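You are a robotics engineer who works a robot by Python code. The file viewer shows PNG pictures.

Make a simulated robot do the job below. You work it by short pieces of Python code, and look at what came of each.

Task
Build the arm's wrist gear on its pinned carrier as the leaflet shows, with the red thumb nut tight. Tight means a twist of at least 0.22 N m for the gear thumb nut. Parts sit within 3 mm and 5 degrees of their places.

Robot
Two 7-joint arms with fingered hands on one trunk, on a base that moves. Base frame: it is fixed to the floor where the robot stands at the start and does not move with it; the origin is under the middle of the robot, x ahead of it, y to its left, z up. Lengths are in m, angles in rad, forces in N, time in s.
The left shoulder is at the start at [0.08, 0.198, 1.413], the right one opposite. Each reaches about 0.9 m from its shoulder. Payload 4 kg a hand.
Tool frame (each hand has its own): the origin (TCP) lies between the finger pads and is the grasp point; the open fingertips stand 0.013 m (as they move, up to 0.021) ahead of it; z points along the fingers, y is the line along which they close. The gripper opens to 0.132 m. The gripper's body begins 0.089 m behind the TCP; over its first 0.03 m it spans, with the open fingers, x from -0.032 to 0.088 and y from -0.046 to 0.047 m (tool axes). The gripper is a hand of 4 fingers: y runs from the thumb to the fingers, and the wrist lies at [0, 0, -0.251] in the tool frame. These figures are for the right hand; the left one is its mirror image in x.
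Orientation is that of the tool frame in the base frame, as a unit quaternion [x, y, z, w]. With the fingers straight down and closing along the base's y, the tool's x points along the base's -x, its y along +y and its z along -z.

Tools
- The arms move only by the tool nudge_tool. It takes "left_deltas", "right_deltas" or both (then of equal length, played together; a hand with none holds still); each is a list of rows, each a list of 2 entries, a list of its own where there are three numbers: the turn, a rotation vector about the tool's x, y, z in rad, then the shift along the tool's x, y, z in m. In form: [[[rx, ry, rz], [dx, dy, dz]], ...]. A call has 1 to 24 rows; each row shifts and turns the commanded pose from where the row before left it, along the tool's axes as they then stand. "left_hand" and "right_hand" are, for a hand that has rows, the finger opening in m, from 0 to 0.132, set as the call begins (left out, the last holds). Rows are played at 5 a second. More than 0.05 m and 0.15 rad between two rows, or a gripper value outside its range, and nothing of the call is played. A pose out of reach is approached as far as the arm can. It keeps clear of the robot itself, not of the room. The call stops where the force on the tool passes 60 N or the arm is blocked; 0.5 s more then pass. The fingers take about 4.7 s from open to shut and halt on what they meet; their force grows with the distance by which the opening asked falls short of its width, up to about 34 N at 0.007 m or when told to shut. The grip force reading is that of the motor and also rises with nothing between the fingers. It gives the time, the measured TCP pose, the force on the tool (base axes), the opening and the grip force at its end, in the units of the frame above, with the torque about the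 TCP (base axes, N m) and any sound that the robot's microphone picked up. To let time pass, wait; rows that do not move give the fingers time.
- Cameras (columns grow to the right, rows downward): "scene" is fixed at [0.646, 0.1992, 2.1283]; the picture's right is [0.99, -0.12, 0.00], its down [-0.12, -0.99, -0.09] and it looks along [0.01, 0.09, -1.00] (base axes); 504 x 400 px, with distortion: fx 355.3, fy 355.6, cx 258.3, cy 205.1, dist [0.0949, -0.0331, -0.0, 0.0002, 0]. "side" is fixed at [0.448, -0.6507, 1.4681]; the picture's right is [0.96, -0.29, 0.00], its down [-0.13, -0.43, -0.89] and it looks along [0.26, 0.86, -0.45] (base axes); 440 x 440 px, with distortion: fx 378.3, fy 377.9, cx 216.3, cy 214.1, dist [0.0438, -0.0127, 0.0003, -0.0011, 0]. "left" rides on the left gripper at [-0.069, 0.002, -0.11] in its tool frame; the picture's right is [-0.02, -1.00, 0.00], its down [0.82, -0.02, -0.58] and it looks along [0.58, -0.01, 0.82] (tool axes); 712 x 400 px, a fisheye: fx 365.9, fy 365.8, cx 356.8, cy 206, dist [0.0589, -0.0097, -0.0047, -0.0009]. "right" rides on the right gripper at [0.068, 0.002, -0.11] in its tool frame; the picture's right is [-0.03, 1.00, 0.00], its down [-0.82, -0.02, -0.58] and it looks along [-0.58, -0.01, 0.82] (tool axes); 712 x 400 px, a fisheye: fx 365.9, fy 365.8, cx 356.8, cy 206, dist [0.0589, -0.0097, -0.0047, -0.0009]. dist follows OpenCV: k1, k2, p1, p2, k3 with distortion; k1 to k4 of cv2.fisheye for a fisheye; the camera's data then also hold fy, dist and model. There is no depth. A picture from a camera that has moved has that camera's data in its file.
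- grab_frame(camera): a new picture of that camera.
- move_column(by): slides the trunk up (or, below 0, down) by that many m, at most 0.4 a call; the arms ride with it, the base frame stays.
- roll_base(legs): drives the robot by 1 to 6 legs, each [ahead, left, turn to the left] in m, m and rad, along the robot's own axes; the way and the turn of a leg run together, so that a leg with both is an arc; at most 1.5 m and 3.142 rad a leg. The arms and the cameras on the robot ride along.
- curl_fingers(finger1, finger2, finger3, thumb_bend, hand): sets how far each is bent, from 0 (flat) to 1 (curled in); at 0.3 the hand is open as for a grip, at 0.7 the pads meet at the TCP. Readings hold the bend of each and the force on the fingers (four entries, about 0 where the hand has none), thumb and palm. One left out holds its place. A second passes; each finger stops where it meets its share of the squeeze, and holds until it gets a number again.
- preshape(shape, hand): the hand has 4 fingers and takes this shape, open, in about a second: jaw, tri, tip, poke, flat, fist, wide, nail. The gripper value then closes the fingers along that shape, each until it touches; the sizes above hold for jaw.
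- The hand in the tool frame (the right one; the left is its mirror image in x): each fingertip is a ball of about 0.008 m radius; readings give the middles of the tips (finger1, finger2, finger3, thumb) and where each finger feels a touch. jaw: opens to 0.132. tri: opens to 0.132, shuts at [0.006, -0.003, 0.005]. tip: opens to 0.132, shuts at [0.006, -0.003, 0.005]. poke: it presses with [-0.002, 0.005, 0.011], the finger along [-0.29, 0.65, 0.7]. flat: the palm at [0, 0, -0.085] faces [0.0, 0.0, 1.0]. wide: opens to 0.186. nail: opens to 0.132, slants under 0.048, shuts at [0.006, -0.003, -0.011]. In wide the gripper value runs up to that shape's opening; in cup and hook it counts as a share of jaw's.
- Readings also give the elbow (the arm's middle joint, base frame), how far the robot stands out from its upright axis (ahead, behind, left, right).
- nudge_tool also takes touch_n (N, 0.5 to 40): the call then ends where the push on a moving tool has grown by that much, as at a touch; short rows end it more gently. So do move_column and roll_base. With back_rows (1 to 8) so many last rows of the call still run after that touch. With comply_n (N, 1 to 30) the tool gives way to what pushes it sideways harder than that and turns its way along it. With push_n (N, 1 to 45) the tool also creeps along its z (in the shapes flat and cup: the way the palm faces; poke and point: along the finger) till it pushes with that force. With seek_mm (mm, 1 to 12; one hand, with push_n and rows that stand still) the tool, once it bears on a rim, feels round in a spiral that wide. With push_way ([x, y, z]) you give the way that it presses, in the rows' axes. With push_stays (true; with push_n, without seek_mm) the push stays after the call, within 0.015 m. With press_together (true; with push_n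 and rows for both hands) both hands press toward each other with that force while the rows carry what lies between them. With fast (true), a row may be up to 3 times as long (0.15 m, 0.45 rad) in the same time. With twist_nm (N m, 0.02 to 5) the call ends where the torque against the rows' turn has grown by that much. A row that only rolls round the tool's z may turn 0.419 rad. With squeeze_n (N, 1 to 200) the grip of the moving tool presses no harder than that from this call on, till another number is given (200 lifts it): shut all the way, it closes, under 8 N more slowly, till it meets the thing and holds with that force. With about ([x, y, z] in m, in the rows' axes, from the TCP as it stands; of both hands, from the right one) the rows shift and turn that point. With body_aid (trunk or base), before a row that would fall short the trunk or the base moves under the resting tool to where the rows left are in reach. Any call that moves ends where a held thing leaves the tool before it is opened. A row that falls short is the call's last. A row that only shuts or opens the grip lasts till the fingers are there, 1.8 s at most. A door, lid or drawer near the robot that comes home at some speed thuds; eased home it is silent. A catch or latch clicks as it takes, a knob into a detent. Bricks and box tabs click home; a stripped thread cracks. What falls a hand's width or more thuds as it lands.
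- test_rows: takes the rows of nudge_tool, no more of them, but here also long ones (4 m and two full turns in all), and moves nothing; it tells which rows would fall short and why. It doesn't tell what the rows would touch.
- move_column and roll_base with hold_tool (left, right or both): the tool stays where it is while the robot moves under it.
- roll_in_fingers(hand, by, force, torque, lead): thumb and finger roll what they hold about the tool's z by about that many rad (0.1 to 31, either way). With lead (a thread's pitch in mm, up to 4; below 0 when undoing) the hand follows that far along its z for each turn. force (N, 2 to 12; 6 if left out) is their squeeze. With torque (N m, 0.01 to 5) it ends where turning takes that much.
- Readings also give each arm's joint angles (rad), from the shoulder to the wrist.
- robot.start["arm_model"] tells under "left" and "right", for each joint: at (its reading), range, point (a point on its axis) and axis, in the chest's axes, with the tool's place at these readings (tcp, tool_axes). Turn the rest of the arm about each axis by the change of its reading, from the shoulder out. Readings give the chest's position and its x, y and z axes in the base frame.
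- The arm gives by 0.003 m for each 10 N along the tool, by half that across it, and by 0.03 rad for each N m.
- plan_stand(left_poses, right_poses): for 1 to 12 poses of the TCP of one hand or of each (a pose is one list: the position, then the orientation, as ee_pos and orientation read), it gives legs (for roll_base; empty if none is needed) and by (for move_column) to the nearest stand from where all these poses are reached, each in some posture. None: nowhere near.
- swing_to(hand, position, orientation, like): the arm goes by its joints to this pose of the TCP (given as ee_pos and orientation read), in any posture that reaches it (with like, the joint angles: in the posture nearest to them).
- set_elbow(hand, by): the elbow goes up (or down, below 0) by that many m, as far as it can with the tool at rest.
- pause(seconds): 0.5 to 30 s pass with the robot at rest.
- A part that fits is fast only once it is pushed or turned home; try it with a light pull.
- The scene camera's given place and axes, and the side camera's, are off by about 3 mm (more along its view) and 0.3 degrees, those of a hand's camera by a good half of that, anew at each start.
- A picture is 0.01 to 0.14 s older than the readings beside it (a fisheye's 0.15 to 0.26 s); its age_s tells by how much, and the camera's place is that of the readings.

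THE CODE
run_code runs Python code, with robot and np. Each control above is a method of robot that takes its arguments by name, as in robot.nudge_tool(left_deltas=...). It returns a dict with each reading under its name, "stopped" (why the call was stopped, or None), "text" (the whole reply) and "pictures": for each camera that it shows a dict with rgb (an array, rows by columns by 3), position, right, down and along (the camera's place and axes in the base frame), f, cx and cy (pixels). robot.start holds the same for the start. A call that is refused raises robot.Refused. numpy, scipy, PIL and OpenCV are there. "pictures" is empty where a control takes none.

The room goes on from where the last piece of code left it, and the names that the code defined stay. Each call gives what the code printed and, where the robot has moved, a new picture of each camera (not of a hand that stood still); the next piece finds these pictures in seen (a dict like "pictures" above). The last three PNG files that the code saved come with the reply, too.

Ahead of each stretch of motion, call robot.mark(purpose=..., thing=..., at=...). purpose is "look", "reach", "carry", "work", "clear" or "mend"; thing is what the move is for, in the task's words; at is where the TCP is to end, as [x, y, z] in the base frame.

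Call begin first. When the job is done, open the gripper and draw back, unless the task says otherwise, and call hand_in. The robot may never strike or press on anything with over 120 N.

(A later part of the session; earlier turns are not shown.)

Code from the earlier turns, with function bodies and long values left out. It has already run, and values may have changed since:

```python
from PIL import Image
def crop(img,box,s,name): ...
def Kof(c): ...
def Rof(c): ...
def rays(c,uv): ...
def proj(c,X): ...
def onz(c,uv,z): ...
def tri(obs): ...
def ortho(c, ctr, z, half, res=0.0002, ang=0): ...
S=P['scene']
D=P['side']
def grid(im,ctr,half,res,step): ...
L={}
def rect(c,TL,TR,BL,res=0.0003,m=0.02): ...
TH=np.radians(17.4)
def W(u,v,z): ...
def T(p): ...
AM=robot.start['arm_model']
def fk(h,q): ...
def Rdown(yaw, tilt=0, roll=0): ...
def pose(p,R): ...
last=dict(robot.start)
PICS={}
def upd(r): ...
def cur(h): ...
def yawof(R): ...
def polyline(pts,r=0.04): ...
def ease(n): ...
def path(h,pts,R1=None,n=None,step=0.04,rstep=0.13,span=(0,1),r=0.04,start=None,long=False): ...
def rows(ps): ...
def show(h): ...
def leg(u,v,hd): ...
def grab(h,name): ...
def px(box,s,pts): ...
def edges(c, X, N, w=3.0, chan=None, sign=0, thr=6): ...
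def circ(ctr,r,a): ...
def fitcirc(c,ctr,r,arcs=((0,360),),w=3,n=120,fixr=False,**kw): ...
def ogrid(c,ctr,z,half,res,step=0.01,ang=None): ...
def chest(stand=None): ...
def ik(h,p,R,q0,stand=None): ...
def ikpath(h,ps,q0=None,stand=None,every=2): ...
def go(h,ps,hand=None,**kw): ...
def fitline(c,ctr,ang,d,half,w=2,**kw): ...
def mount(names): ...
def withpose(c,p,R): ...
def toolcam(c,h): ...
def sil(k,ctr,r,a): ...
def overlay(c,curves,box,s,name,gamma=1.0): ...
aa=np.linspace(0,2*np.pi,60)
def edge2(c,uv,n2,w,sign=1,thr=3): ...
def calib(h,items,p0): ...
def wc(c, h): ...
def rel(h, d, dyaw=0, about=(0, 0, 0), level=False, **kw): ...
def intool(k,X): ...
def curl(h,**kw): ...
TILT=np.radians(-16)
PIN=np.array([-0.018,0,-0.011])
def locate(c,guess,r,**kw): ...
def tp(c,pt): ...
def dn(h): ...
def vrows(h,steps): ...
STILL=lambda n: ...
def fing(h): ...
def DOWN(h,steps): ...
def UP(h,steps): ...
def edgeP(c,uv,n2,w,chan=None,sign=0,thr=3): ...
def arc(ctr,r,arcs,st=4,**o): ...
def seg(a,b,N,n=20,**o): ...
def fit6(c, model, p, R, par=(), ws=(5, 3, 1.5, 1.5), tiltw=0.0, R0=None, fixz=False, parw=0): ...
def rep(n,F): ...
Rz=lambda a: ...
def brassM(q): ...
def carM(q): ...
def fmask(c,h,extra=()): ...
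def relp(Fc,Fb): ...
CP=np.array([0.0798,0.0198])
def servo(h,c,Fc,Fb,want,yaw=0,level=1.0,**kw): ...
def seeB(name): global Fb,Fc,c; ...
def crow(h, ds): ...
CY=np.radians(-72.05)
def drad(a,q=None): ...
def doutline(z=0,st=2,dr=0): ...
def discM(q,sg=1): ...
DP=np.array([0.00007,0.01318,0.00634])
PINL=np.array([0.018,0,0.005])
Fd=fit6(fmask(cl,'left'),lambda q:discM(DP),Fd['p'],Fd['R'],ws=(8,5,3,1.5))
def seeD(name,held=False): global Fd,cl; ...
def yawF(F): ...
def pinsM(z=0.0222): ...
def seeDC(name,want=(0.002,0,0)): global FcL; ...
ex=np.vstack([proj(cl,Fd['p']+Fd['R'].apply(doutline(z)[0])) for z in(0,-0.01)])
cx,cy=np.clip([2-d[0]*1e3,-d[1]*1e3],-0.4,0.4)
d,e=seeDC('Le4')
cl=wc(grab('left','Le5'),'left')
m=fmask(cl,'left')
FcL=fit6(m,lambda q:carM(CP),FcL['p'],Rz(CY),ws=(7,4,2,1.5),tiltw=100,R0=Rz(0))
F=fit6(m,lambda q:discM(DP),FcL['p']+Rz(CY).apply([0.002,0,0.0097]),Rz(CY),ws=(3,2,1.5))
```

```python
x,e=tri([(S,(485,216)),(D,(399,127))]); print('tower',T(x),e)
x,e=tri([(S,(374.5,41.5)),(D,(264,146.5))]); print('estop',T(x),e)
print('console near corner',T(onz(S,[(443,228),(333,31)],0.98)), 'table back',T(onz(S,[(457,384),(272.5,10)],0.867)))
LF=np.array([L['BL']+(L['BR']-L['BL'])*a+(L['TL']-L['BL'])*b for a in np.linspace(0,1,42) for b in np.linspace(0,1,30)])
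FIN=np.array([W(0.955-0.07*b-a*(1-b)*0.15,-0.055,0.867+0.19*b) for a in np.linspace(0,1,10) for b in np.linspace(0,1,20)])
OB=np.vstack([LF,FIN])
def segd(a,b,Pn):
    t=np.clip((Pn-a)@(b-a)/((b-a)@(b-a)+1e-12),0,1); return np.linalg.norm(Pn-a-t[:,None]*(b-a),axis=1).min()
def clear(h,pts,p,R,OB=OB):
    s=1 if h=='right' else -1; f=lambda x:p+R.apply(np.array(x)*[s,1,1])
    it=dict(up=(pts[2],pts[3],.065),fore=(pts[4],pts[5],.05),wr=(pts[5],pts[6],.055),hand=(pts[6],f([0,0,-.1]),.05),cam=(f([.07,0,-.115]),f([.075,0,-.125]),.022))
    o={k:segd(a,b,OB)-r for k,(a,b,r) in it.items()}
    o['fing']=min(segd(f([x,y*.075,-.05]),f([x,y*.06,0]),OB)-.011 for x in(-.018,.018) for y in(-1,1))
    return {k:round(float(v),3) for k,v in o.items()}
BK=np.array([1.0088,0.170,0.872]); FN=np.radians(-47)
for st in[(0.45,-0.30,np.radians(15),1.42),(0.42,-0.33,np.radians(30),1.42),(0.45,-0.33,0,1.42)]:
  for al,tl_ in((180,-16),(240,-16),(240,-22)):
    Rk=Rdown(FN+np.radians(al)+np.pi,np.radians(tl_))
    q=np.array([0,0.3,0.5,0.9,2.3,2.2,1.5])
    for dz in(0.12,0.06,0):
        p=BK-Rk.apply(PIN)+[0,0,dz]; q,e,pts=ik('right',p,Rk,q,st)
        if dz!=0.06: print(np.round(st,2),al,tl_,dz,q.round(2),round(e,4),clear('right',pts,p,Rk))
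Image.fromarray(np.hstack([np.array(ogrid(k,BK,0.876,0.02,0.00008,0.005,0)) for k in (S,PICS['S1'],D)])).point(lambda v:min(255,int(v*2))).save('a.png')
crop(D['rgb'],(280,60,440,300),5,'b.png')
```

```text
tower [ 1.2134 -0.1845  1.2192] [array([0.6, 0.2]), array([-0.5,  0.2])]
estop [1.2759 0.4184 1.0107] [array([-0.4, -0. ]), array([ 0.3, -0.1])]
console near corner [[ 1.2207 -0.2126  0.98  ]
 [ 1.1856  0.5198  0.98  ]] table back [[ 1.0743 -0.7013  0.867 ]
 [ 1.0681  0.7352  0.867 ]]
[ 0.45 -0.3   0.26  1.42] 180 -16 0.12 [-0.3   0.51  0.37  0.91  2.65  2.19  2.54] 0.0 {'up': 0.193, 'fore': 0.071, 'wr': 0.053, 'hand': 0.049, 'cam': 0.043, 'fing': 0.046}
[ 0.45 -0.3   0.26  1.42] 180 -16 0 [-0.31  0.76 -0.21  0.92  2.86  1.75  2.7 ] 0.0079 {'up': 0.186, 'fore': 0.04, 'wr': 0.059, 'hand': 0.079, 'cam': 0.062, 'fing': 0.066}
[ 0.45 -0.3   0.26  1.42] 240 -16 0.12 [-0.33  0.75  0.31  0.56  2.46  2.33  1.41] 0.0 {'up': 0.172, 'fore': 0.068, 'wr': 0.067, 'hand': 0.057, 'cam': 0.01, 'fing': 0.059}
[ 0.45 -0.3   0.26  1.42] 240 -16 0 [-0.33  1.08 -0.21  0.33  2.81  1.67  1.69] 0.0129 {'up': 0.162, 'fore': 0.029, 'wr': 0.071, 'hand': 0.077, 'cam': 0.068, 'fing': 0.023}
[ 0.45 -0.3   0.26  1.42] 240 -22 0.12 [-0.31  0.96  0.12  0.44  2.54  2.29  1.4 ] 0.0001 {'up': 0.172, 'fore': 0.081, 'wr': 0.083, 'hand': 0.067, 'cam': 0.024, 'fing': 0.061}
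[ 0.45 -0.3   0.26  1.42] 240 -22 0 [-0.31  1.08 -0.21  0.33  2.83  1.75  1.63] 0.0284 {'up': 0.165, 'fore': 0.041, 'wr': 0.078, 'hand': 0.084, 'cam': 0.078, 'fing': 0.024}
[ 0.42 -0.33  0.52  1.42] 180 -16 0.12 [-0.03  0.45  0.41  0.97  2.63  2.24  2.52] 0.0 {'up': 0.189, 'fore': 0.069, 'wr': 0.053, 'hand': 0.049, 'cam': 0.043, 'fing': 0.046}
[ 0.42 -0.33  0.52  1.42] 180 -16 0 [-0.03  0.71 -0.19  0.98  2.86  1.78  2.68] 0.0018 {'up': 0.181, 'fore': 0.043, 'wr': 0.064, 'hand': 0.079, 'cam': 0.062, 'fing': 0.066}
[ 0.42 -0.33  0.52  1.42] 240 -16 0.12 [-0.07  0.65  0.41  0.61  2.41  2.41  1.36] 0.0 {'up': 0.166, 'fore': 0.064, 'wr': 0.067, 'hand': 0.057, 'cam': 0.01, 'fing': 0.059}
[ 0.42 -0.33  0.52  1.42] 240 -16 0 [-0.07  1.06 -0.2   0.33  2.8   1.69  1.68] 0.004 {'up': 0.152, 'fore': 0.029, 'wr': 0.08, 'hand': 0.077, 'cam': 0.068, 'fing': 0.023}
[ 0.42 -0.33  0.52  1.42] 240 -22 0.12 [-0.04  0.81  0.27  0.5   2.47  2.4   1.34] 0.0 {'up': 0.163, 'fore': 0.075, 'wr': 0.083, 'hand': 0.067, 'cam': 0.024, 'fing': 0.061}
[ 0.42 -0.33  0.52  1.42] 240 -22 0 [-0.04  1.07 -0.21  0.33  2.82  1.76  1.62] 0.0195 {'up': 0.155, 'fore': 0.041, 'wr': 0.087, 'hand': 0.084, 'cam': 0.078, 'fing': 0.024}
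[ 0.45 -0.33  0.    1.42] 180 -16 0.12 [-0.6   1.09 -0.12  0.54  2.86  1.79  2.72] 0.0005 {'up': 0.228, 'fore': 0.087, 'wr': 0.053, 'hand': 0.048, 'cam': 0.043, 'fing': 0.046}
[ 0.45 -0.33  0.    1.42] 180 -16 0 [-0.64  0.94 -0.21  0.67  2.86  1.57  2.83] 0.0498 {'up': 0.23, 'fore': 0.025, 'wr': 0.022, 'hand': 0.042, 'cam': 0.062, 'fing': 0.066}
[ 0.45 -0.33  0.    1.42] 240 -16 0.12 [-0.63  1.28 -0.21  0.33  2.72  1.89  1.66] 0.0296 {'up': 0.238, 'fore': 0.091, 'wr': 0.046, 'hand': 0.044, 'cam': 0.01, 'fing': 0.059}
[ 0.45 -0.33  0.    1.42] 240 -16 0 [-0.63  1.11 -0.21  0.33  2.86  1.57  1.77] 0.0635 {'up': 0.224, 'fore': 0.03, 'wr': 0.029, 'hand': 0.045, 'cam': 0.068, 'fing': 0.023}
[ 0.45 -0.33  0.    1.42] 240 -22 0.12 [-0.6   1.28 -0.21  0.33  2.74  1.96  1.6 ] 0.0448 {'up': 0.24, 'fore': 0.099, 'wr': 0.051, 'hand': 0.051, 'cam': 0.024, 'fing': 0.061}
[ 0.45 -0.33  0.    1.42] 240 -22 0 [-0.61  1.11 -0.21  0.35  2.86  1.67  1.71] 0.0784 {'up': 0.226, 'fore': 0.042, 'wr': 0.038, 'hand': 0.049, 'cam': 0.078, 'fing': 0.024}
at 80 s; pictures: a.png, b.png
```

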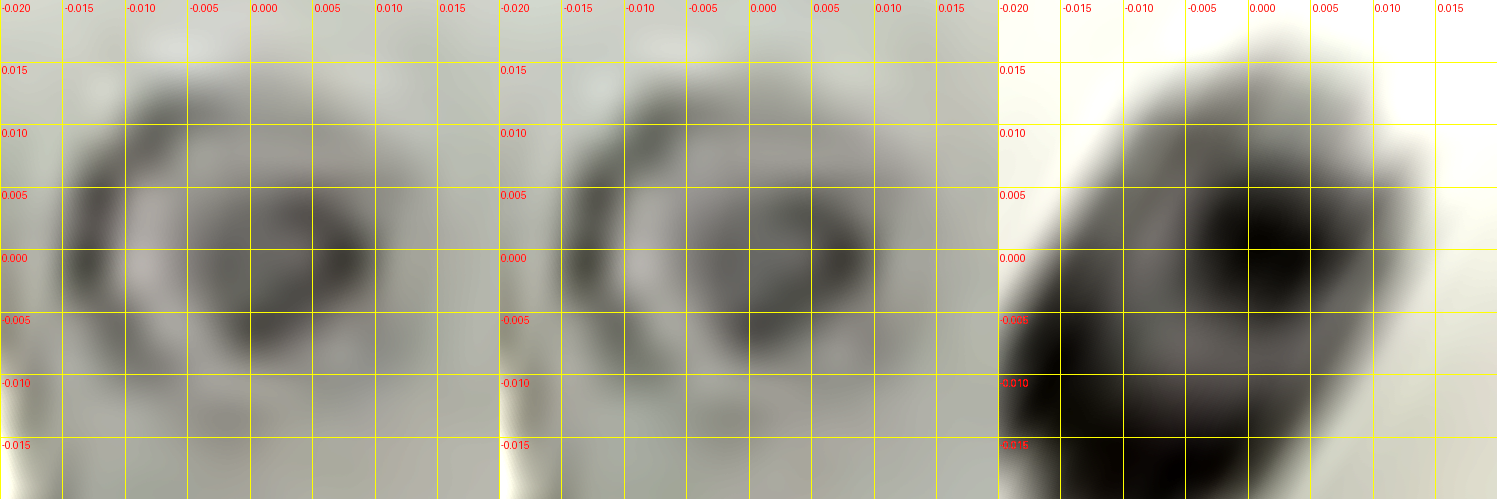

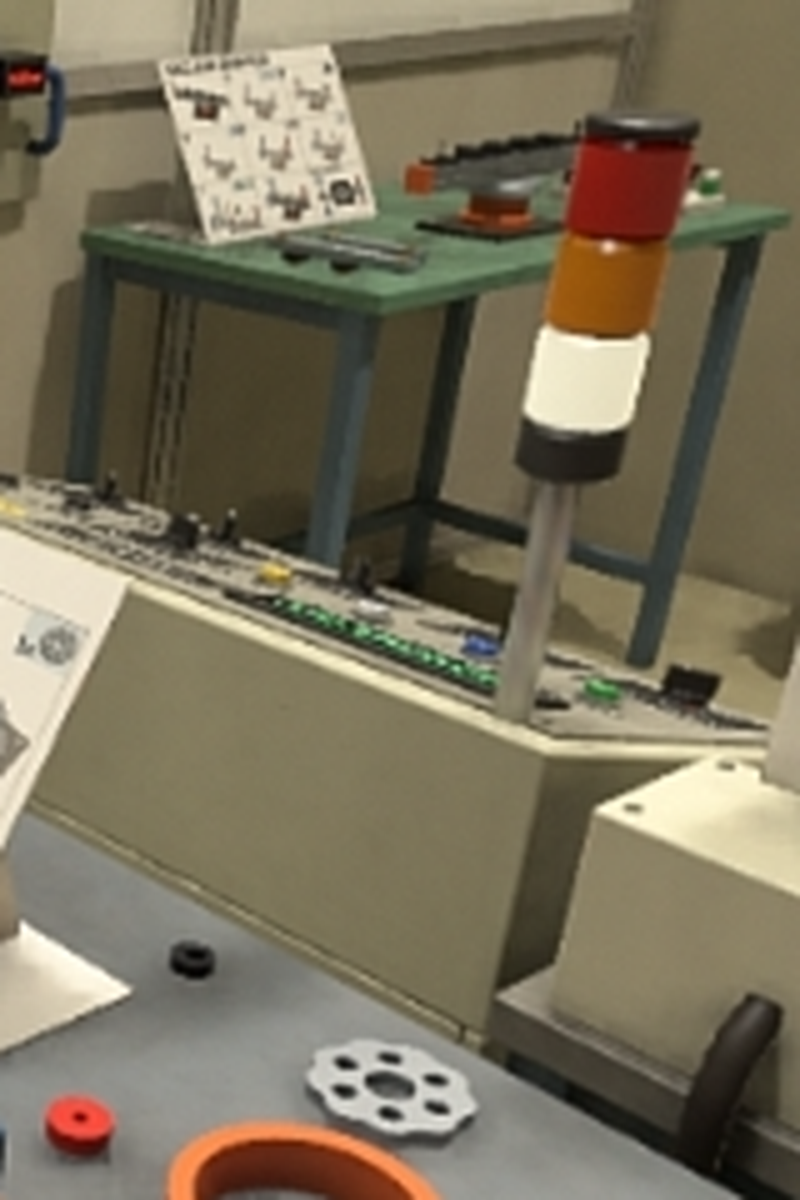

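```python
FN=np.radians(-53)
TW=np.array([W(1.213-0.04*np.cos(a),-0.185+0.04*np.sin(a),z) for a in(-.8,0,.8) for z in np.arange(0.98,1.36,0.02)])
OB=np.vstack([LF,FIN,TW])
def marg(h,q): rg=np.array(AM[h]['range']); return round(float(np.minimum(q-rg[:,0],rg[:,1]-q).min()),2)
for st in[(0.45,-0.32,np.radians(30),1.42),(0.45,-0.32,np.radians(30),1.36),(0.48,-0.32,np.radians(20),1.42),(0.48,-0.32,np.radians(20),1.36),(0.50,-0.30,np.radians(15),1.42)]:
  for al,tl_ in((180,-16),(240,-16)):
    Rk=Rdown(FN+np.radians(al)+np.pi,np.radians(tl_))
    q=np.array([0,0.2,0.6,0.9,2.3,2.2,1.5])
    for off in(W(0,-0.08,0.12),W(0,0,0.05),W(0,0,0)):
        p=BK-Rk.apply(PIN)+off; q,e,pts=ik('right',p,Rk,q,st)
    print(np.round(st,2),al,tl_,q.round(2),round(e,4),marg('right',q),clear('right',pts,p,Rk))
  q=np.array([0,0.2,0.6,0.9,0.8,-2.2,0]); Rk=Rdown(np.radians(180)); p=np.array([1.0403,0.0248,0.877])-Rk.apply(PINL)
  q,e,pts=ik('left',p,Rk,q,st); print('    left',q.round(2),round(e,4),marg('left',q),clear('left',pts,p,Rk))
```

```text
[ 0.45 -0.32  0.52  1.42] 180 -16 [-0.05  0.36  0.26  0.93  2.85  1.81  2.8 ] 0.0 0.01 {'up': 0.184, 'fore': 0.046, 'wr': 0.061, 'hand': 0.078, 'cam': 0.066, 'fing': 0.059}
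[ 0.45 -0.32  0.52  1.42] 240 -16 [-0.08  0.59  0.28  0.51  2.71  1.93  1.71] 0.0 0.15 {'up': 0.146, 'fore': 0.032, 'wr': 0.084, 'hand': 0.078, 'cam': 0.067, 'fing': 0.027}
    left [-0.82  1.11 -0.2   0.33  0.42 -1.45 -1.16] 0.0068 0.25 {'up': 0.195, 'fore': 0.07, 'wr': 0.09, 'hand': 0.107, 'cam': 0.106, 'fing': 0.148}
[ 0.45 -0.32  0.52  1.36] 180 -16 [-0.05  0.3   0.39  1.04  2.73  2.05  2.72] 0.0 0.14 {'up': 0.173, 'fore': 0.049, 'wr': 0.061, 'hand': 0.078, 'cam': 0.066, 'fing': 0.059}
[ 0.45 -0.32  0.52  1.36] 240 -16 [-0.08  0.44  0.6   0.5   2.59  2.16  1.62] 0.0 0.27 {'up': 0.143, 'fore': 0.034, 'wr': 0.084, 'hand': 0.078, 'cam': 0.067, 'fing': 0.027}
    left [-0.82  0.86  0.12  0.54  0.58 -1.83 -1.  ] 0.0001 0.5 {'up': 0.168, 'fore': 0.065, 'wr': 0.096, 'hand': 0.113, 'cam': 0.106, 'fing': 0.148}
[ 0.48 -0.32  0.35  1.42] 180 -16 [-0.27  0.45  0.16  0.93  2.86  1.77  2.86] 0.0 0.0 {'up': 0.192, 'fore': 0.049, 'wr': 0.061, 'hand': 0.078, 'cam': 0.066, 'fing': 0.059}
[ 0.48 -0.32  0.35  1.42] 240 -16 [-0.3   0.71  0.16  0.47  2.76  1.86  1.78] 0.0 0.11 {'up': 0.152, 'fore': 0.036, 'wr': 0.084, 'hand': 0.078, 'cam': 0.067, 'fing': 0.027}
    left [-0.69  0.48  0.3   0.76  0.6  -1.87 -0.94] 0.0 0.72 {'up': 0.159, 'fore': 0.06, 'wr': 0.096, 'hand': 0.113, 'cam': 0.106, 'fing': 0.148}
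[ 0.48 -0.32  0.35  1.36] 180 -16 [-0.27  0.36  0.34  1.01  2.75  2.01  2.79] 0.0 0.12 {'up': 0.182, 'fore': 0.052, 'wr': 0.061, 'hand': 0.078, 'cam': 0.066, 'fing': 0.059}
[ 0.48 -0.32  0.35  1.36] 240 -16 [-0.3   0.53  0.5   0.49  2.62  2.11  1.68] 0.0 0.24 {'up': 0.149, 'fore': 0.039, 'wr': 0.084, 'hand': 0.078, 'cam': 0.067, 'fing': 0.027}
    left [-0.69  0.42  0.44  0.86  0.73 -2.13 -0.8 ] 0.0 0.73 {'up': 0.135, 'fore': 0.056, 'wr': 0.096, 'hand': 0.113, 'cam': 0.106, 'fing': 0.148}
[ 0.5  -0.3   0.26  1.42] 180 -16 [-0.35  0.37  0.25  0.93  2.86  1.78  2.85] 0.0 0.01 {'up': 0.19, 'fore': 0.048, 'wr': 0.061, 'hand': 0.078, 'cam': 0.066, 'fing': 0.059}
[ 0.5  -0.3   0.26  1.42] 240 -16 [-0.38  0.62  0.25  0.51  2.73  1.91  1.76] 0.0 0.13 {'up': 0.151, 'fore': 0.036, 'wr': 0.084, 'hand': 0.078, 'cam': 0.067, 'fing': 0.027}
    left [-0.66  0.32  0.4   0.89  0.64 -1.96 -0.83] 0.0 0.85 {'up': 0.143, 'fore': 0.052, 'wr': 0.096, 'hand': 0.113, 'cam': 0.106, 'fing': 0.148}
at 80 s; pictures: none, as the robot has not moved
```

```python
CC=np.array([0.5255,0.589,0.890])
def chk(h,p,R,st,q0,nm):
    q=np.array(q0,float)
    for dz in(0.1,0.0): q,e,pts=ik(h,p+[0,0,dz],R,q,st)
    print('  ',nm,q.round(2),round(e,4),marg(h,q),'elb',T(pts[3]).round(2),min(clear(h,pts,p,R).values()))
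qr=[0,0.0,0.7,1.0,2.3,2.3,1.0]; ql=[0,-0.3,0.9,1.4,1.0,-2.5,0]
for st in[(0.30,0.17,0,1.36),(0.30,0.20,np.radians(10),1.36),(0.28,0.2,np.radians(15),1.38)]:
    print(np.round(st,2))
    Rk=Rdown(CY+np.radians(240-180),TILT); chk('right',CC+[0,0,0.023]-Rk.apply(PIN),Rk,st,qr,'black')
    Rk=Rdown(np.radians(218)); chk('left',CC+[0,0,0.023]-Rk.apply(PINL),Rk,st,ql,'disc')
    chk('right',W(0.86,-0.343,0.885),Rdown(TH),st,qr,'ring')
    chk('right',W(0.839,-0.221,0.88),Rdown(TH),st,qr,'red')
    chk('right',W(0.64,0.002,0.885),Rdown(TH),st,qr,'blue')
    chk('right',CC+[0,0,0.03],Rdown(TH+0.5),st,qr,'car')
SB=(0.47,-0.32,np.radians(25))
lg=leg(*SB); print(lg)
def sweep(lg,ptsr,n=7):
    x,y,t=last['robot x, y, heading']
    for f in np.linspace(0,1,n):
        a=lg[2]*f+1e-9; V=np.array([[np.sin(a),-(1-np.cos(a))],[1-np.cos(a),np.sin(a)]])/a
        b=np.array([x,y,0])+Rz(t).apply(np.r_[V@np.array(lg[:2])*f,0])
        print(T(b)[:2].round(3),[T(b+Rz(t+a).apply(p))[:2].round(2) for p in ptsr])
sweep(lg,[[0.38,-0.30,1.1],[0.30,0.05,1.08],[-0.08,-0.16,0]])
def inrobot(p):
    x,y,t=last['robot x, y, heading']; return np.array([x,y,0])+Rz(t).apply(p)
hd=last['robot x, y, heading'][2]
pr=path('right',[inrobot([0.38,-0.30,1.09])],Rdown(hd+np.radians(-35),TILT),rstep=0.145)
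p,R=cur('left')
pl=path('left',[p+[0,0,0.06],inrobot([0.30,0.05,1.07])],Rdown(hd+np.radians(130)),n=len(pr)-1,span=(0.15,1))
print(len(pr),robot.test_rows(left_deltas=rows(pl),right_deltas=rows(pr))['text'])
print(ikpath('left',pl)[:2],ikpath('right',pr)[:2])
```

```text
[0.3  0.17 0.   1.36]
   black [-0.87  0.48  0.36  0.93  2.6   2.27  2.2 ] 0.0 0.26 elb [0.52 0.15 1.13] 0.141
   disc [ 0.11 -0.77  1.19  1.49  0.96 -2.47 -0.36] 0.0 0.38 elb [0.36 0.37 1.1 ] 0.104
   ring [0.58 0.7  0.33 0.53 2.53 1.89 0.38] 0.0 0.33 elb [ 0.61 -0.18  1.18] 0.118
   red [0.4  0.2  0.75 0.74 2.43 2.1  0.46] 0.0 0.44 elb [ 0.56 -0.1   1.13] 0.001
   blue [-0.11 -0.84  1.14  1.52  2.31  2.28  0.86] 0.0 0.31 elb [ 0.34 -0.03  1.1 ] 0.106
   car [-0.97  0.36  0.63  0.79  2.34  2.23  1.24] 0.0 0.52 elb [0.5  0.15 1.14] 0.099
[0.3  0.2  0.17 1.36]
   black [-0.69  0.15  0.65  1.03  2.52  2.4   2.12] 0.0 0.34 elb [0.52 0.15 1.1 ] 0.141
   disc [-0.2  -0.65  1.21  1.35  0.95 -2.45 -0.23] 0.0 0.41 elb [0.36 0.41 1.1 ] 0.104
   ring [0.85 0.7  0.33 0.52 2.54 1.89 0.29] 0.0 0.33 elb [ 0.62 -0.15  1.18] 0.118
   red [0.69 0.15 0.81 0.74 2.42 2.1  0.34] 0.0 0.44 elb [ 0.57 -0.07  1.13] 0.001
   blue [ 0.25 -0.96  1.11  1.65  2.33  2.26  0.68] 0.0 0.19 elb [0.34 0.02 1.1 ] 0.106
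   car [-0.79  0.04  0.92  0.88  2.28  2.33  1.18] 0.0 0.54 elb [0.51 0.15 1.13] 0.099
[0.28 0.2  0.26 1.38]
   black [-0.58  0.17  0.54  1.1   2.54  2.37  2.12] 0.0 0.32 elb [0.52 0.15 1.11] 0.141
   disc [-0.3  -0.44  1.05  1.27  0.91 -2.4  -0.27] 0.0 0.46 elb [0.36 0.41 1.11] 0.104
   ring [0.95 0.86 0.14 0.45 2.61 1.74 0.35] 0.0001 0.26 elb [ 0.63 -0.15  1.21] 0.118
   red [0.79 0.22 0.69 0.74 2.46 2.03 0.37] 0.0 0.4 elb [ 0.57 -0.07  1.14] 0.001
   blue [ 0.38 -0.89  1.03  1.63  2.36  2.2   0.68] 0.0 0.26 elb [0.34 0.04 1.11] 0.106
   car [-0.69  0.03  0.86  0.92  2.32  2.28  1.19] 0.0 0.55 elb [0.5  0.16 1.13] 0.099
[0.12234464458810503, -0.6135902233442027, 0.43101960284559565]
[0.218 0.247] [array([ 0.6 , -0.05]), array([0.52, 0.3 ]), array([0.14, 0.09])]
[0.243 0.146] [array([ 0.64, -0.12]), array([0.54, 0.22]), array([ 0.18, -0.02])]
[0.275 0.047] [array([ 0.69, -0.19]), array([0.56, 0.14]), array([ 0.22, -0.12])]
[ 0.313 -0.05 ] [array([ 0.75, -0.26]), array([0.6 , 0.06]), array([ 0.27, -0.22])]
[ 0.359 -0.144] [array([ 0.81, -0.32]), array([ 0.63, -0.01]), array([ 0.33, -0.32])]
[ 0.411 -0.234] [array([ 0.87, -0.38]), array([ 0.67, -0.08]), array([ 0.39, -0.41])]
[ 0.47 -0.32] [array([ 0.94, -0.43]), array([ 0.72, -0.15]), array([ 0.47, -0.5 ])]
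18 right hand would fall short: row 7, 8, 9, 10, 11, 12, 13, 14, 16 (row 7: joint 3, 6 at its end (1 is at the shoulder); short by 0.006 m and 0.052 rad; no clear posture reaches the last pose from here; it does with the base -0.071 m ahead and 0.071 to the left; it does with the tool turned by [-0.157, -0.506, 0.0] rad about the base axes; with body_aid the robot looks for a place from which the rows are in reach)
left fingertips at the last pose, as now bent (base frame): [[0.367, 0.414, 1.065], [0.398, 0.395, 1.065], [0.443, 0.468, 1.065], [0.414, 0.488, 1.064]]
right fingertips at the last pose, as now bent (base frame): [[0.581, 0.157, 1.105], [0.614, 0.146, 1.095], [0.601, 0.104, 1.095], [0.568, 0.114, 1.105]]
(array([-0.5972, -1.0412,  1.6152,  1.4871,  1.2967, -2.8623, -0.5472]), np.float64(1.1672332489469226e-05)) (array([ 0.3771, -0.5568,  1.6581,  0.7841,  1.9239,  2.8623,  0.5401]), np.float64(0.05886415336904508))
at 80 s; pictures: scene, side
```

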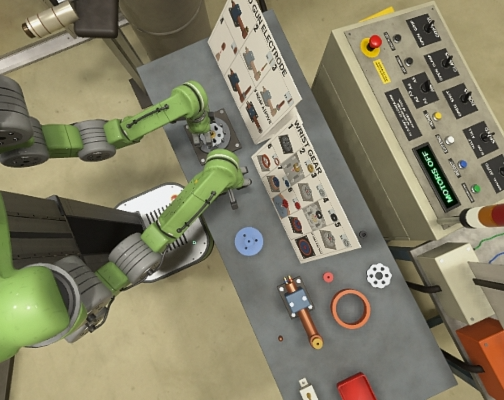

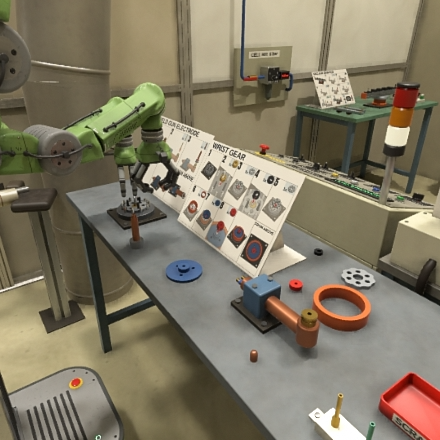

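```python
pr=path('right',[inrobot([0.38,-0.30,1.02])],Rdown(hd+np.radians(-20),0),rstep=0.145)
p,R=cur('left')
pl=path('left',[p+[0,0,0.05],inrobot([0.30,0.07,1.025])],Rdown(hd+np.radians(130)),n=len(pr)-1,span=(0.15,1))
t=robot.test_rows(left_deltas=rows(pl),right_deltas=rows(pr))['text']; print(len(pr),t)
print(ikpath('left',pl)[:2],ikpath('right',pr)[:2])
if 'every row' in t:
    robot.mark(purpose='reach',thing='black cam',at=[0.99,0.168,0.87])
    r=upd(robot.nudge_tool(left_deltas=rows(pl),right_deltas=rows(pr),left_hand=0.098,right_hand=0.038)); show('right');show('left')
    r=upd(robot.roll_base(legs=[leg(*SB)])); show('right');show('left')
    print(last['robot x, y, heading'],T(np.r_[last['robot x, y, heading'][:2],0]),last['chest position'])
```

```text
16 every row is in reach
left fingertips at the last pose, as now bent (base frame): [[0.361, 0.433, 1.02], [0.391, 0.414, 1.02], [0.437, 0.487, 1.02], [0.407, 0.507, 1.019]]
right fingertips at the last pose, as now bent (base frame): [[0.571, 0.155, 1.031], [0.607, 0.153, 1.031], [0.605, 0.109, 1.03], [0.569, 0.109, 1.03]]
(array([-0.5316, -0.881 ,  1.2546,  1.6832,  1.2801, -2.8447, -0.6294]), np.float64(1.181154083866378e-05)) (array([ 0.3312, -0.7787,  1.4846,  1.2446,  2.1214,  2.5458,  0.5659]), np.float64(6.806944184567584e-06))
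right t 84.8 stop None p [0.5887 0.1318 1.0203] uv [ 0.6012 -0.0503] yaw -2.41 zax [ 0.0021  0.004  -1.    ] w 0.0353 g 0.1 F [0.7, -0.6, -0.9] M [0.03, -0.01, -0.02] q [0.332, -0.67, 1.311, 1.368, 2.007, 2.686, 0.449]
left t 84.8 stop None p [0.3977 0.46   1.0252] uv [0.5171 0.32  ] yaw 147.84 zax [-0.0011 -0.0038 -1.    ] w 0.0961 g 0.1 F [-0.7, 1.0, 0.4] M [0.0, 0.01, 0.01] q [-0.525, -0.915, 1.288, 1.655, 1.194, -2.747, -0.721]
right t 88.4 stop None p [ 1.0315 -0.129   1.0181] uv [ 0.9457 -0.4316] yaw 22.60 zax [-0.0008  0.0039 -1.    ] w 0.0353 g 0.0 F [0.0, -0.3, -0.5] M [0.0, 0.01, -0.01] q [0.33, -0.674, 1.311, 1.372, 2.007, 2.688, 0.45]
left t 88.4 stop None p [0.7208 0.0882 1.0239] uv [ 0.7142 -0.1314] yaw 172.78 zax [-0.0003 -0.004  -1.    ] w 0.0961 g 0.1 F [0.9, -0.9, -1.0] M [0.04, 0.06, -0.04] q [-0.522, -0.913, 1.286, 1.656, 1.194, -2.745, -0.724]
[0.5445, -0.1617, 0.74] [ 0.4712 -0.3171  0.    ] [0.5503, -0.1649, 1.4202]
at 88 s; pictures: scene, right, left, side
```

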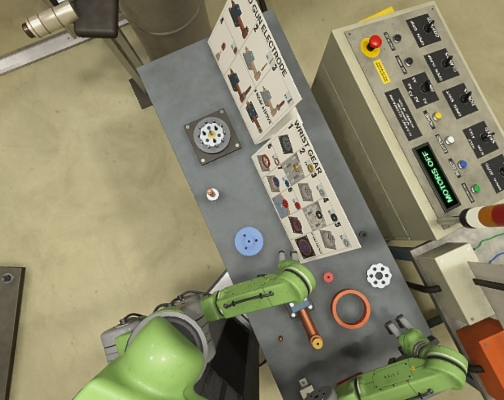

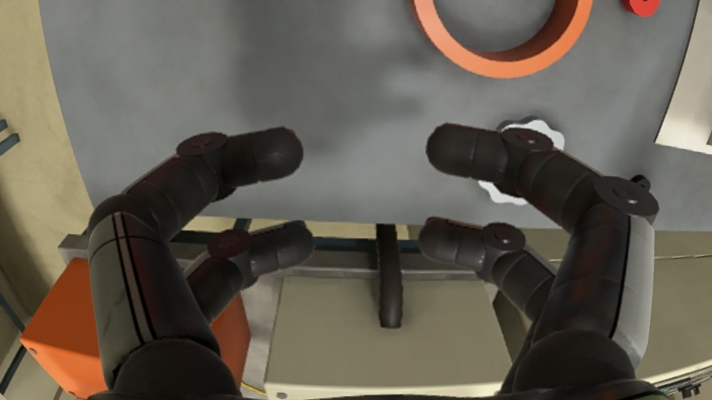

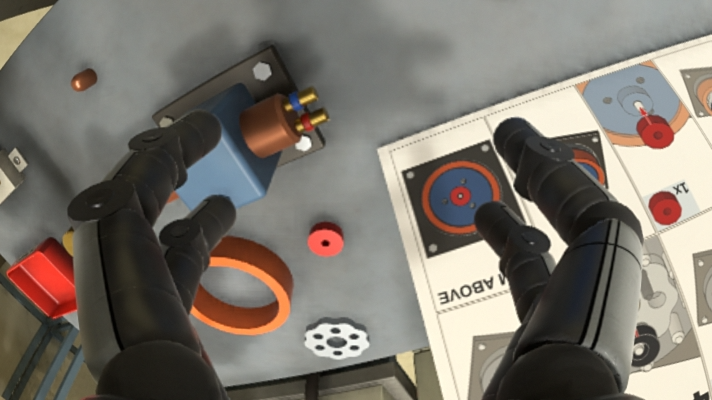

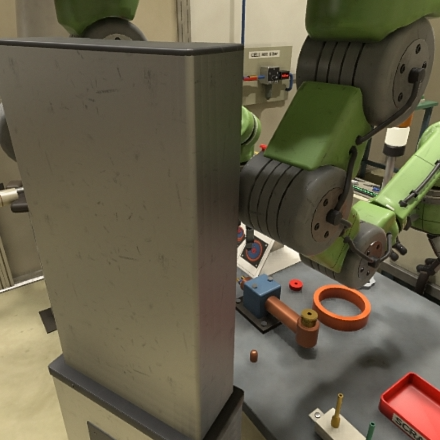

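```python
grab('left','Lb0'); grab('right','Rk0')
def pathclear(h,ps,verbose=False):
    q=np.array(last[h+'_joint angles']); worst={}; we=0
    for p,R in ps[1:]:
        q,e,pts=ik(h,p,R,q); we=max(we,e)
        for k,v in clear(h,pts,p,R,OB).items(): worst[k]=min(worst.get(k,9),v)
    print('q',q.round(2),'err',round(we,4),worst); return min(worst.values())
def nowclear(h):
    cp,cm=chest(); pts=(cm@fk(h,last[h+'_joint angles'])[0].T).T+cp; print('clear now',clear(h,pts,*cur(h),OB))
Rk=Rdown(FN+np.radians(60),TILT)
tg=BK-Rk.apply(PIN)+W(0,-0.02,0.045)
pr=path('right',[tg+W(0,-0.07,0.01),tg],Rk,span=(0,0.7),step=0.035)
m=pathclear('right',pr); t=robot.test_rows(right_deltas=rows(pr))['text']; print(t)
if 'every row' in t and m>0.02:
    r=go('right',rows(pr)+STILL(2)); nowclear('right')
    c=wc(grab('right','Rk1'),'right')
    ogrid(c,BK,0.870,0.03,0.00006,0.005,0).point(lambda v:int(255*(v/255)**0.6)).save('a.png')
```

```text
q [-0.17  0.46  0.32  0.83  2.51  2.28  1.56] err 0.0 {'up': 0.168, 'fore': 0.05, 'wr': 0.057, 'hand': 0.079, 'cam': 0.046, 'fing': 0.05}
every row is in reach
right fingertips at the last pose, as now bent (base frame): [[0.975, 0.174, 0.928], [1.009, 0.178, 0.918], [1.016, 0.125, 0.918], [0.981, 0.12, 0.928]]
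right t 91.9 stop None p [0.9924 0.1495 0.9133] uv [ 0.9917 -0.1541] yaw 6.93 zax [-0.2794 -0.0368 -0.9595] w 0.0353 g 0.1 F [-0.3, -0.4, 0.2] M [0.01, -0.03, 0.03] q [-0.166, 0.475, 0.269, 0.892, 2.489, 2.323, 1.531]
   left_mean force : [0.08, -0.09, 0.23]
   right_mean force : [-0.3, -0.15, 0.0]
   right joints allow a turn about the tool's z of : [1.396, -4.712]
   stops so far : 1, the hardest at 62 N
clear now {'up': 0.166, 'fore': 0.048, 'wr': 0.058, 'hand': 0.078, 'cam': 0.044, 'fing': 0.049}
at 92 s; pictures: scene, right, side, a.png
```

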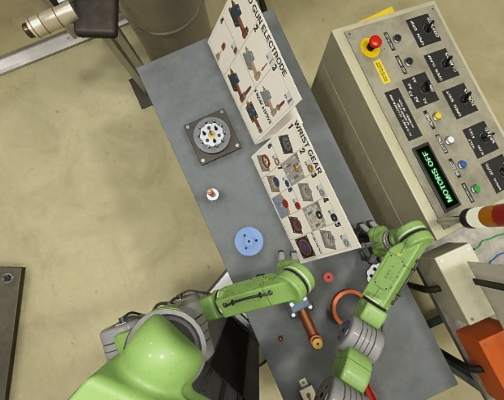

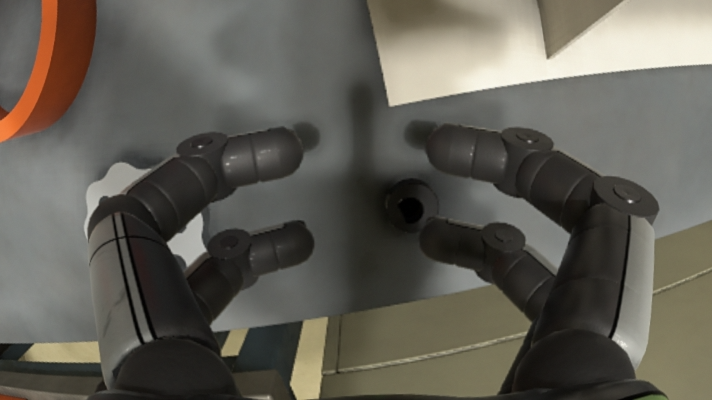

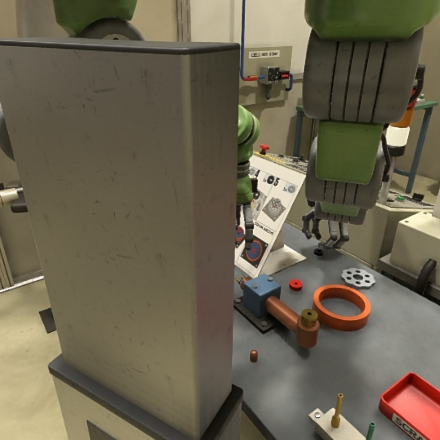

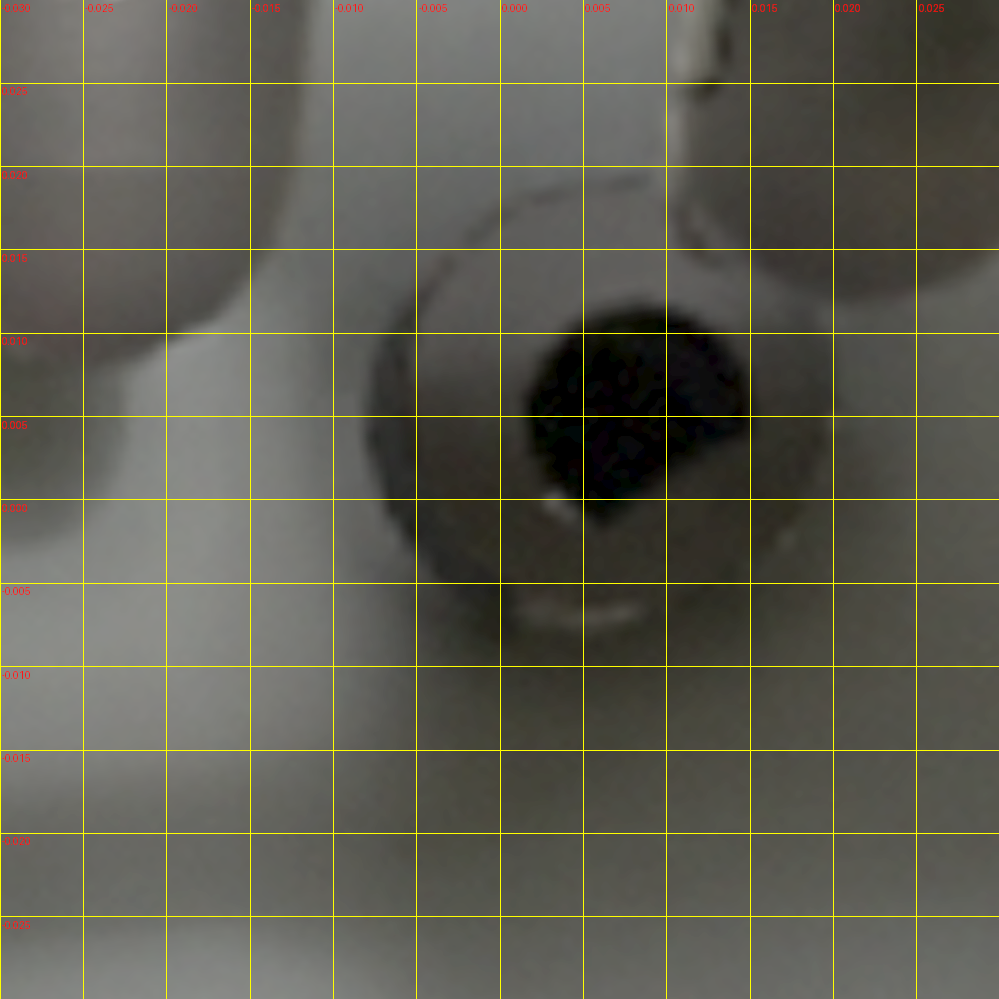

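```python
def holeM(q=None): return [arc([0,0,0],0.0067,((55,305),),6,sign=1,thr=1.5),seg([.0046,-.0038,0],[.0046,.0038,0],[1,0,0],sign=1,thr=1.5)]
def bkcurves(c,F):
    return [proj(c,F['p']+F['R'].apply(circ([-0.002,0,z],0.0129,aa)[0])) for z in(0,-0.0095)]
Fk=fit6(c,holeM,[BK[0]+0.0083,BK[1]+0.005,0.870],Rz(np.radians(-56)),ws=(3,2,1.5),tiltw=3000,fixz=True); rep('black',Fk)
K0=Fk['p']+Fk['R'].apply([-0.002,0,0]); d=K0-tp(c,PIN); dy=yawF(Fk)+np.radians(60)-yawof(c['tcp'][1]); print(K0,d,np.degrees(dy))
OB=np.vstack([LF,FIN,TW])+np.r_[(K0-BK)[:2],0]
d[2]+=0.011
p,R=cur('right'); pt,Rt=rel('right',d,dy,PIN)[-1]
pr=path('right',[[pt[0],pt[1],p[2]-0.008],pt],Rt,step=0.012,r=0.012)
m=pathclear('right',pr); t=robot.test_rows(right_deltas=rows(pr))['text']; print(t)
if 'every row' in t and m>0.02:
    r=go('right',rows(pr)+STILL(2)); nowclear('right')
    c=wc(grab('right','Rk2'),'right')
    Fk=fit6(c,holeM,Fk['p'],Fk['R'],ws=(6,3,2,1.5),tiltw=3000,fixz=True); rep('black',Fk)
    K0=Fk['p']+Fk['R'].apply([-0.002,0,0]); print(K0-tp(c,PIN))
    overlay(c,[Fk['m']]+bkcurves(c,Fk),(290,170,440,290),8,'a.png',0.5)
```

```text
black [1.017  0.1752 0.87  ] yaw -55.41 tilt(deg) [-0. -0.] par [] [(42, -0.05, 0.3), (20, 0.34, 0.34)]
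[1.0159 0.1769 0.87  ] [ 0.0023  0.0246 -0.0487] -2.343482964175013
q [-0.19  0.67  0.07  0.71  2.68  2.01  1.74] err 0.0 {'up': 0.152, 'fore': 0.036, 'wr': 0.062, 'hand': 0.072, 'cam': 0.039, 'fing': 0.03}
every row is in reach
right fingertips at the last pose, as now bent (base frame): [[0.978, 0.2, 0.891], [1.013, 0.203, 0.881], [1.017, 0.149, 0.881], [0.983, 0.146, 0.891]]
right t 93.6 stop None p [0.9947 0.1744 0.8757] uv [ 1.0013 -0.131 ] yaw 4.63 zax [-0.2747 -0.023  -0.9613] w 0.0353 g 0.0 F [-0.3, -0.2, 0.4] M [-0.02, 0.01, -0.01] q [-0.187, 0.644, 0.084, 0.764, 2.655, 2.065, 1.724]
   left_mean force : [0.23, 0.26, 0.12]
   right_mean force : [-0.27, 0.55, 0.25]
   right joints allow a turn about the tool's z of : [1.222, -4.712]
   stops so far : 1, the hardest at 62 N
clear now {'up': 0.154, 'fore': 0.035, 'wr': 0.065, 'hand': 0.08, 'cam': 0.063, 'fing': 0.03}
black [1.0154 0.1753 0.87  ] yaw -54.59 tilt(deg) [-0.0002 -0.    ] par [] [(40, -0.3, 0.33), (20, -0.16, 0.22)]
[-0.0007  0.0009 -0.0106]
at 94 s; pictures: scene, right, side, a.png
```

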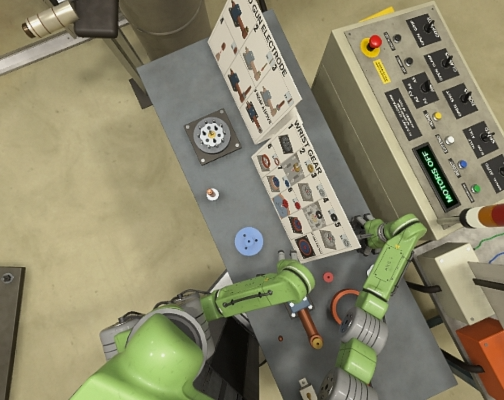

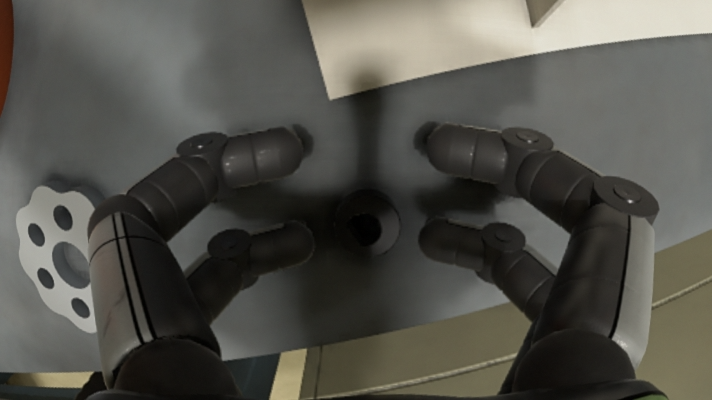

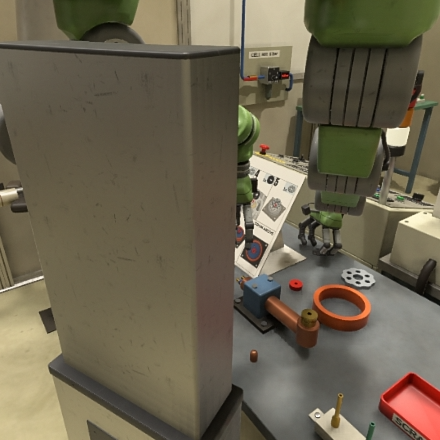

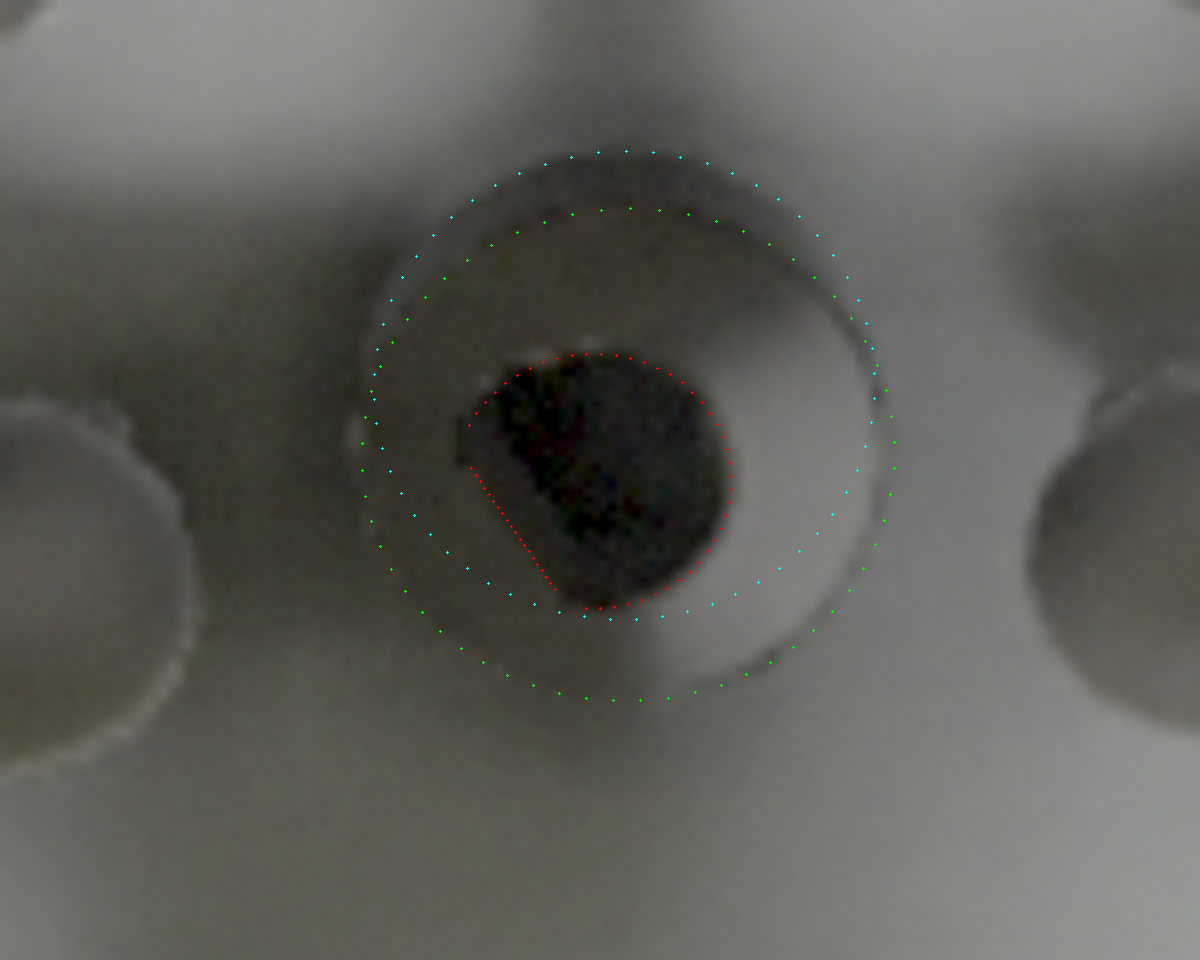

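```python
r=go('right',rel('right',[-0.0005,0.0005,-0.007],n=2))
r=go('right',DOWN('right',[0.002,0,0,0]),push_n=3,push_way=dn('right')); fing('right')
c=wc(grab('right','Rk3'),'right')
Fk=fit6(c,holeM,np.r_[Fk['p'][:2],tp(c,PIN)[2]+0.0003],Fk['R'],ws=(6,3,2,1.5),tiltw=3000,fixz=True); rep('black',Fk)
d=Fk['p']+Fk['R'].apply([-0.002,0,0])-tp(c,PIN); print(d)
overlay(c,[Fk['m']]+bkcurves(c,Fk),(290,170,440,290),6,'a.png',0.5)
if np.hypot(*d[:2])<0.0015 and sum(last['right_finger forces'][1:3])>1.2:
    r=go('right',STILL(6),0.018,squeeze_n=10,push_n=3,push_way=dn('right')); fing('right')
    c=wc(grab('right','Rk4'),'right')
    Fk=fit6(c,holeM,Fk['p'],Fk['R'],ws=(6,3,2,1.5),tiltw=3000,fixz=True); rep('black',Fk)
    d=Fk['p']+Fk['R'].apply([-0.002,0,0])-tp(c,PIN); print(d)
    overlay(c,[Fk['m']]+bkcurves(c,Fk),(290,170,440,290),6,'b.png',0.5)
```

```text
right t 94.3 stop None p [0.9945 0.1762 0.8673] uv [ 1.0017 -0.1293] yaw 4.63 zax [-0.2747 -0.023  -0.9613] w 0.0353 g 0.1 F [0.0, 0.6, -0.8] M [0.0, -0.01, 0.01] q [-0.188, 0.672, 0.056, 0.731, 2.681, 2.016, 1.745]
   right joints allow a turn about the tool's z of : [1.222, -4.712]
   stops so far : 1, the hardest at 62 N
right t 95.6 stop None p [0.9953 0.1762 0.8629] uv [ 1.0024 -0.1295] yaw 4.54 zax [-0.2746 -0.0187 -0.9614] w 0.0372 g 0.1 F [-0.6, -1.1, 3.6] M [-0.01, -0.11, -0.03] q [-0.188, 0.684, 0.038, 0.716, 2.697, 1.984, 1.759]
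   left_mean force : [0.14, 0.06, 0.06]
   right_mean force : [-0.56, -0.33, 2.12]
   right_touch : [None, [-0.0233, 0.0218, -0.0032], [-0.0232, -0.0216, -0.0036], None]
   right joints allow a turn about the tool's z of : [1.222, -4.712]
   stops so far : 1, the hardest at 62 N
  tips [[0.0176, 0.0273, -0.0111], [-0.0182, 0.0258, -0.0112], [-0.018, -0.0271, -0.0108], [0.0187, -0.0271, -0.0117]] [0.0, 1.9, 1.9, 0.1, 0.1, 0.0]
black [1.0169 0.1759 0.8686] yaw -56.66 tilt(deg) [-0.0003 -0.    ] par [] [(38, -0.24, 0.27), (18, -0.64, 0.74)]
[ 0.0007 -0.0007  0.0003]
right t 98.3 stop None p [0.9953 0.1772 0.8649] uv [ 1.0027 -0.1285] yaw 4.65 zax [-0.2727 -0.0189 -0.9619] w 0.0186 g 0.1 F [-0.3, 1.2, 4.8] M [-0.01, -0.09, -0.02] q [-0.188, 0.682, 0.044, 0.719, 2.695, 1.988, 1.758]
   left_mean force : [-0.04, 0.04, -0.21]
   right_mean force : [0.37, 0.1, 3.76]
   right_touch : [None, [-0.0197, 0.0137, -0.0074], [-0.0201, -0.0126, -0.0079], None]
   right joints allow a turn about the tool's z of : [1.222, -4.712]
   stops so far : 1, the hardest at 62 N
  tips [[0.0182, 0.0153, -0.0108], [-0.0171, 0.0181, -0.01], [-0.0177, -0.019, -0.0097], [0.018, -0.0169, -0.0109]] [0.0, 6.8, 6.3, 0.1, 0.0, 0.1]
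black [1.0169 0.1769 0.8686] yaw -52.88 tilt(deg) [-0.0004 -0.    ] par [] [(40, -0.58, 0.65), (20, -0.13, 0.17)]
[ 0.0005 -0.0004 -0.0019]
at 98 s; pictures: scene, right, side, a.png, b.png
```

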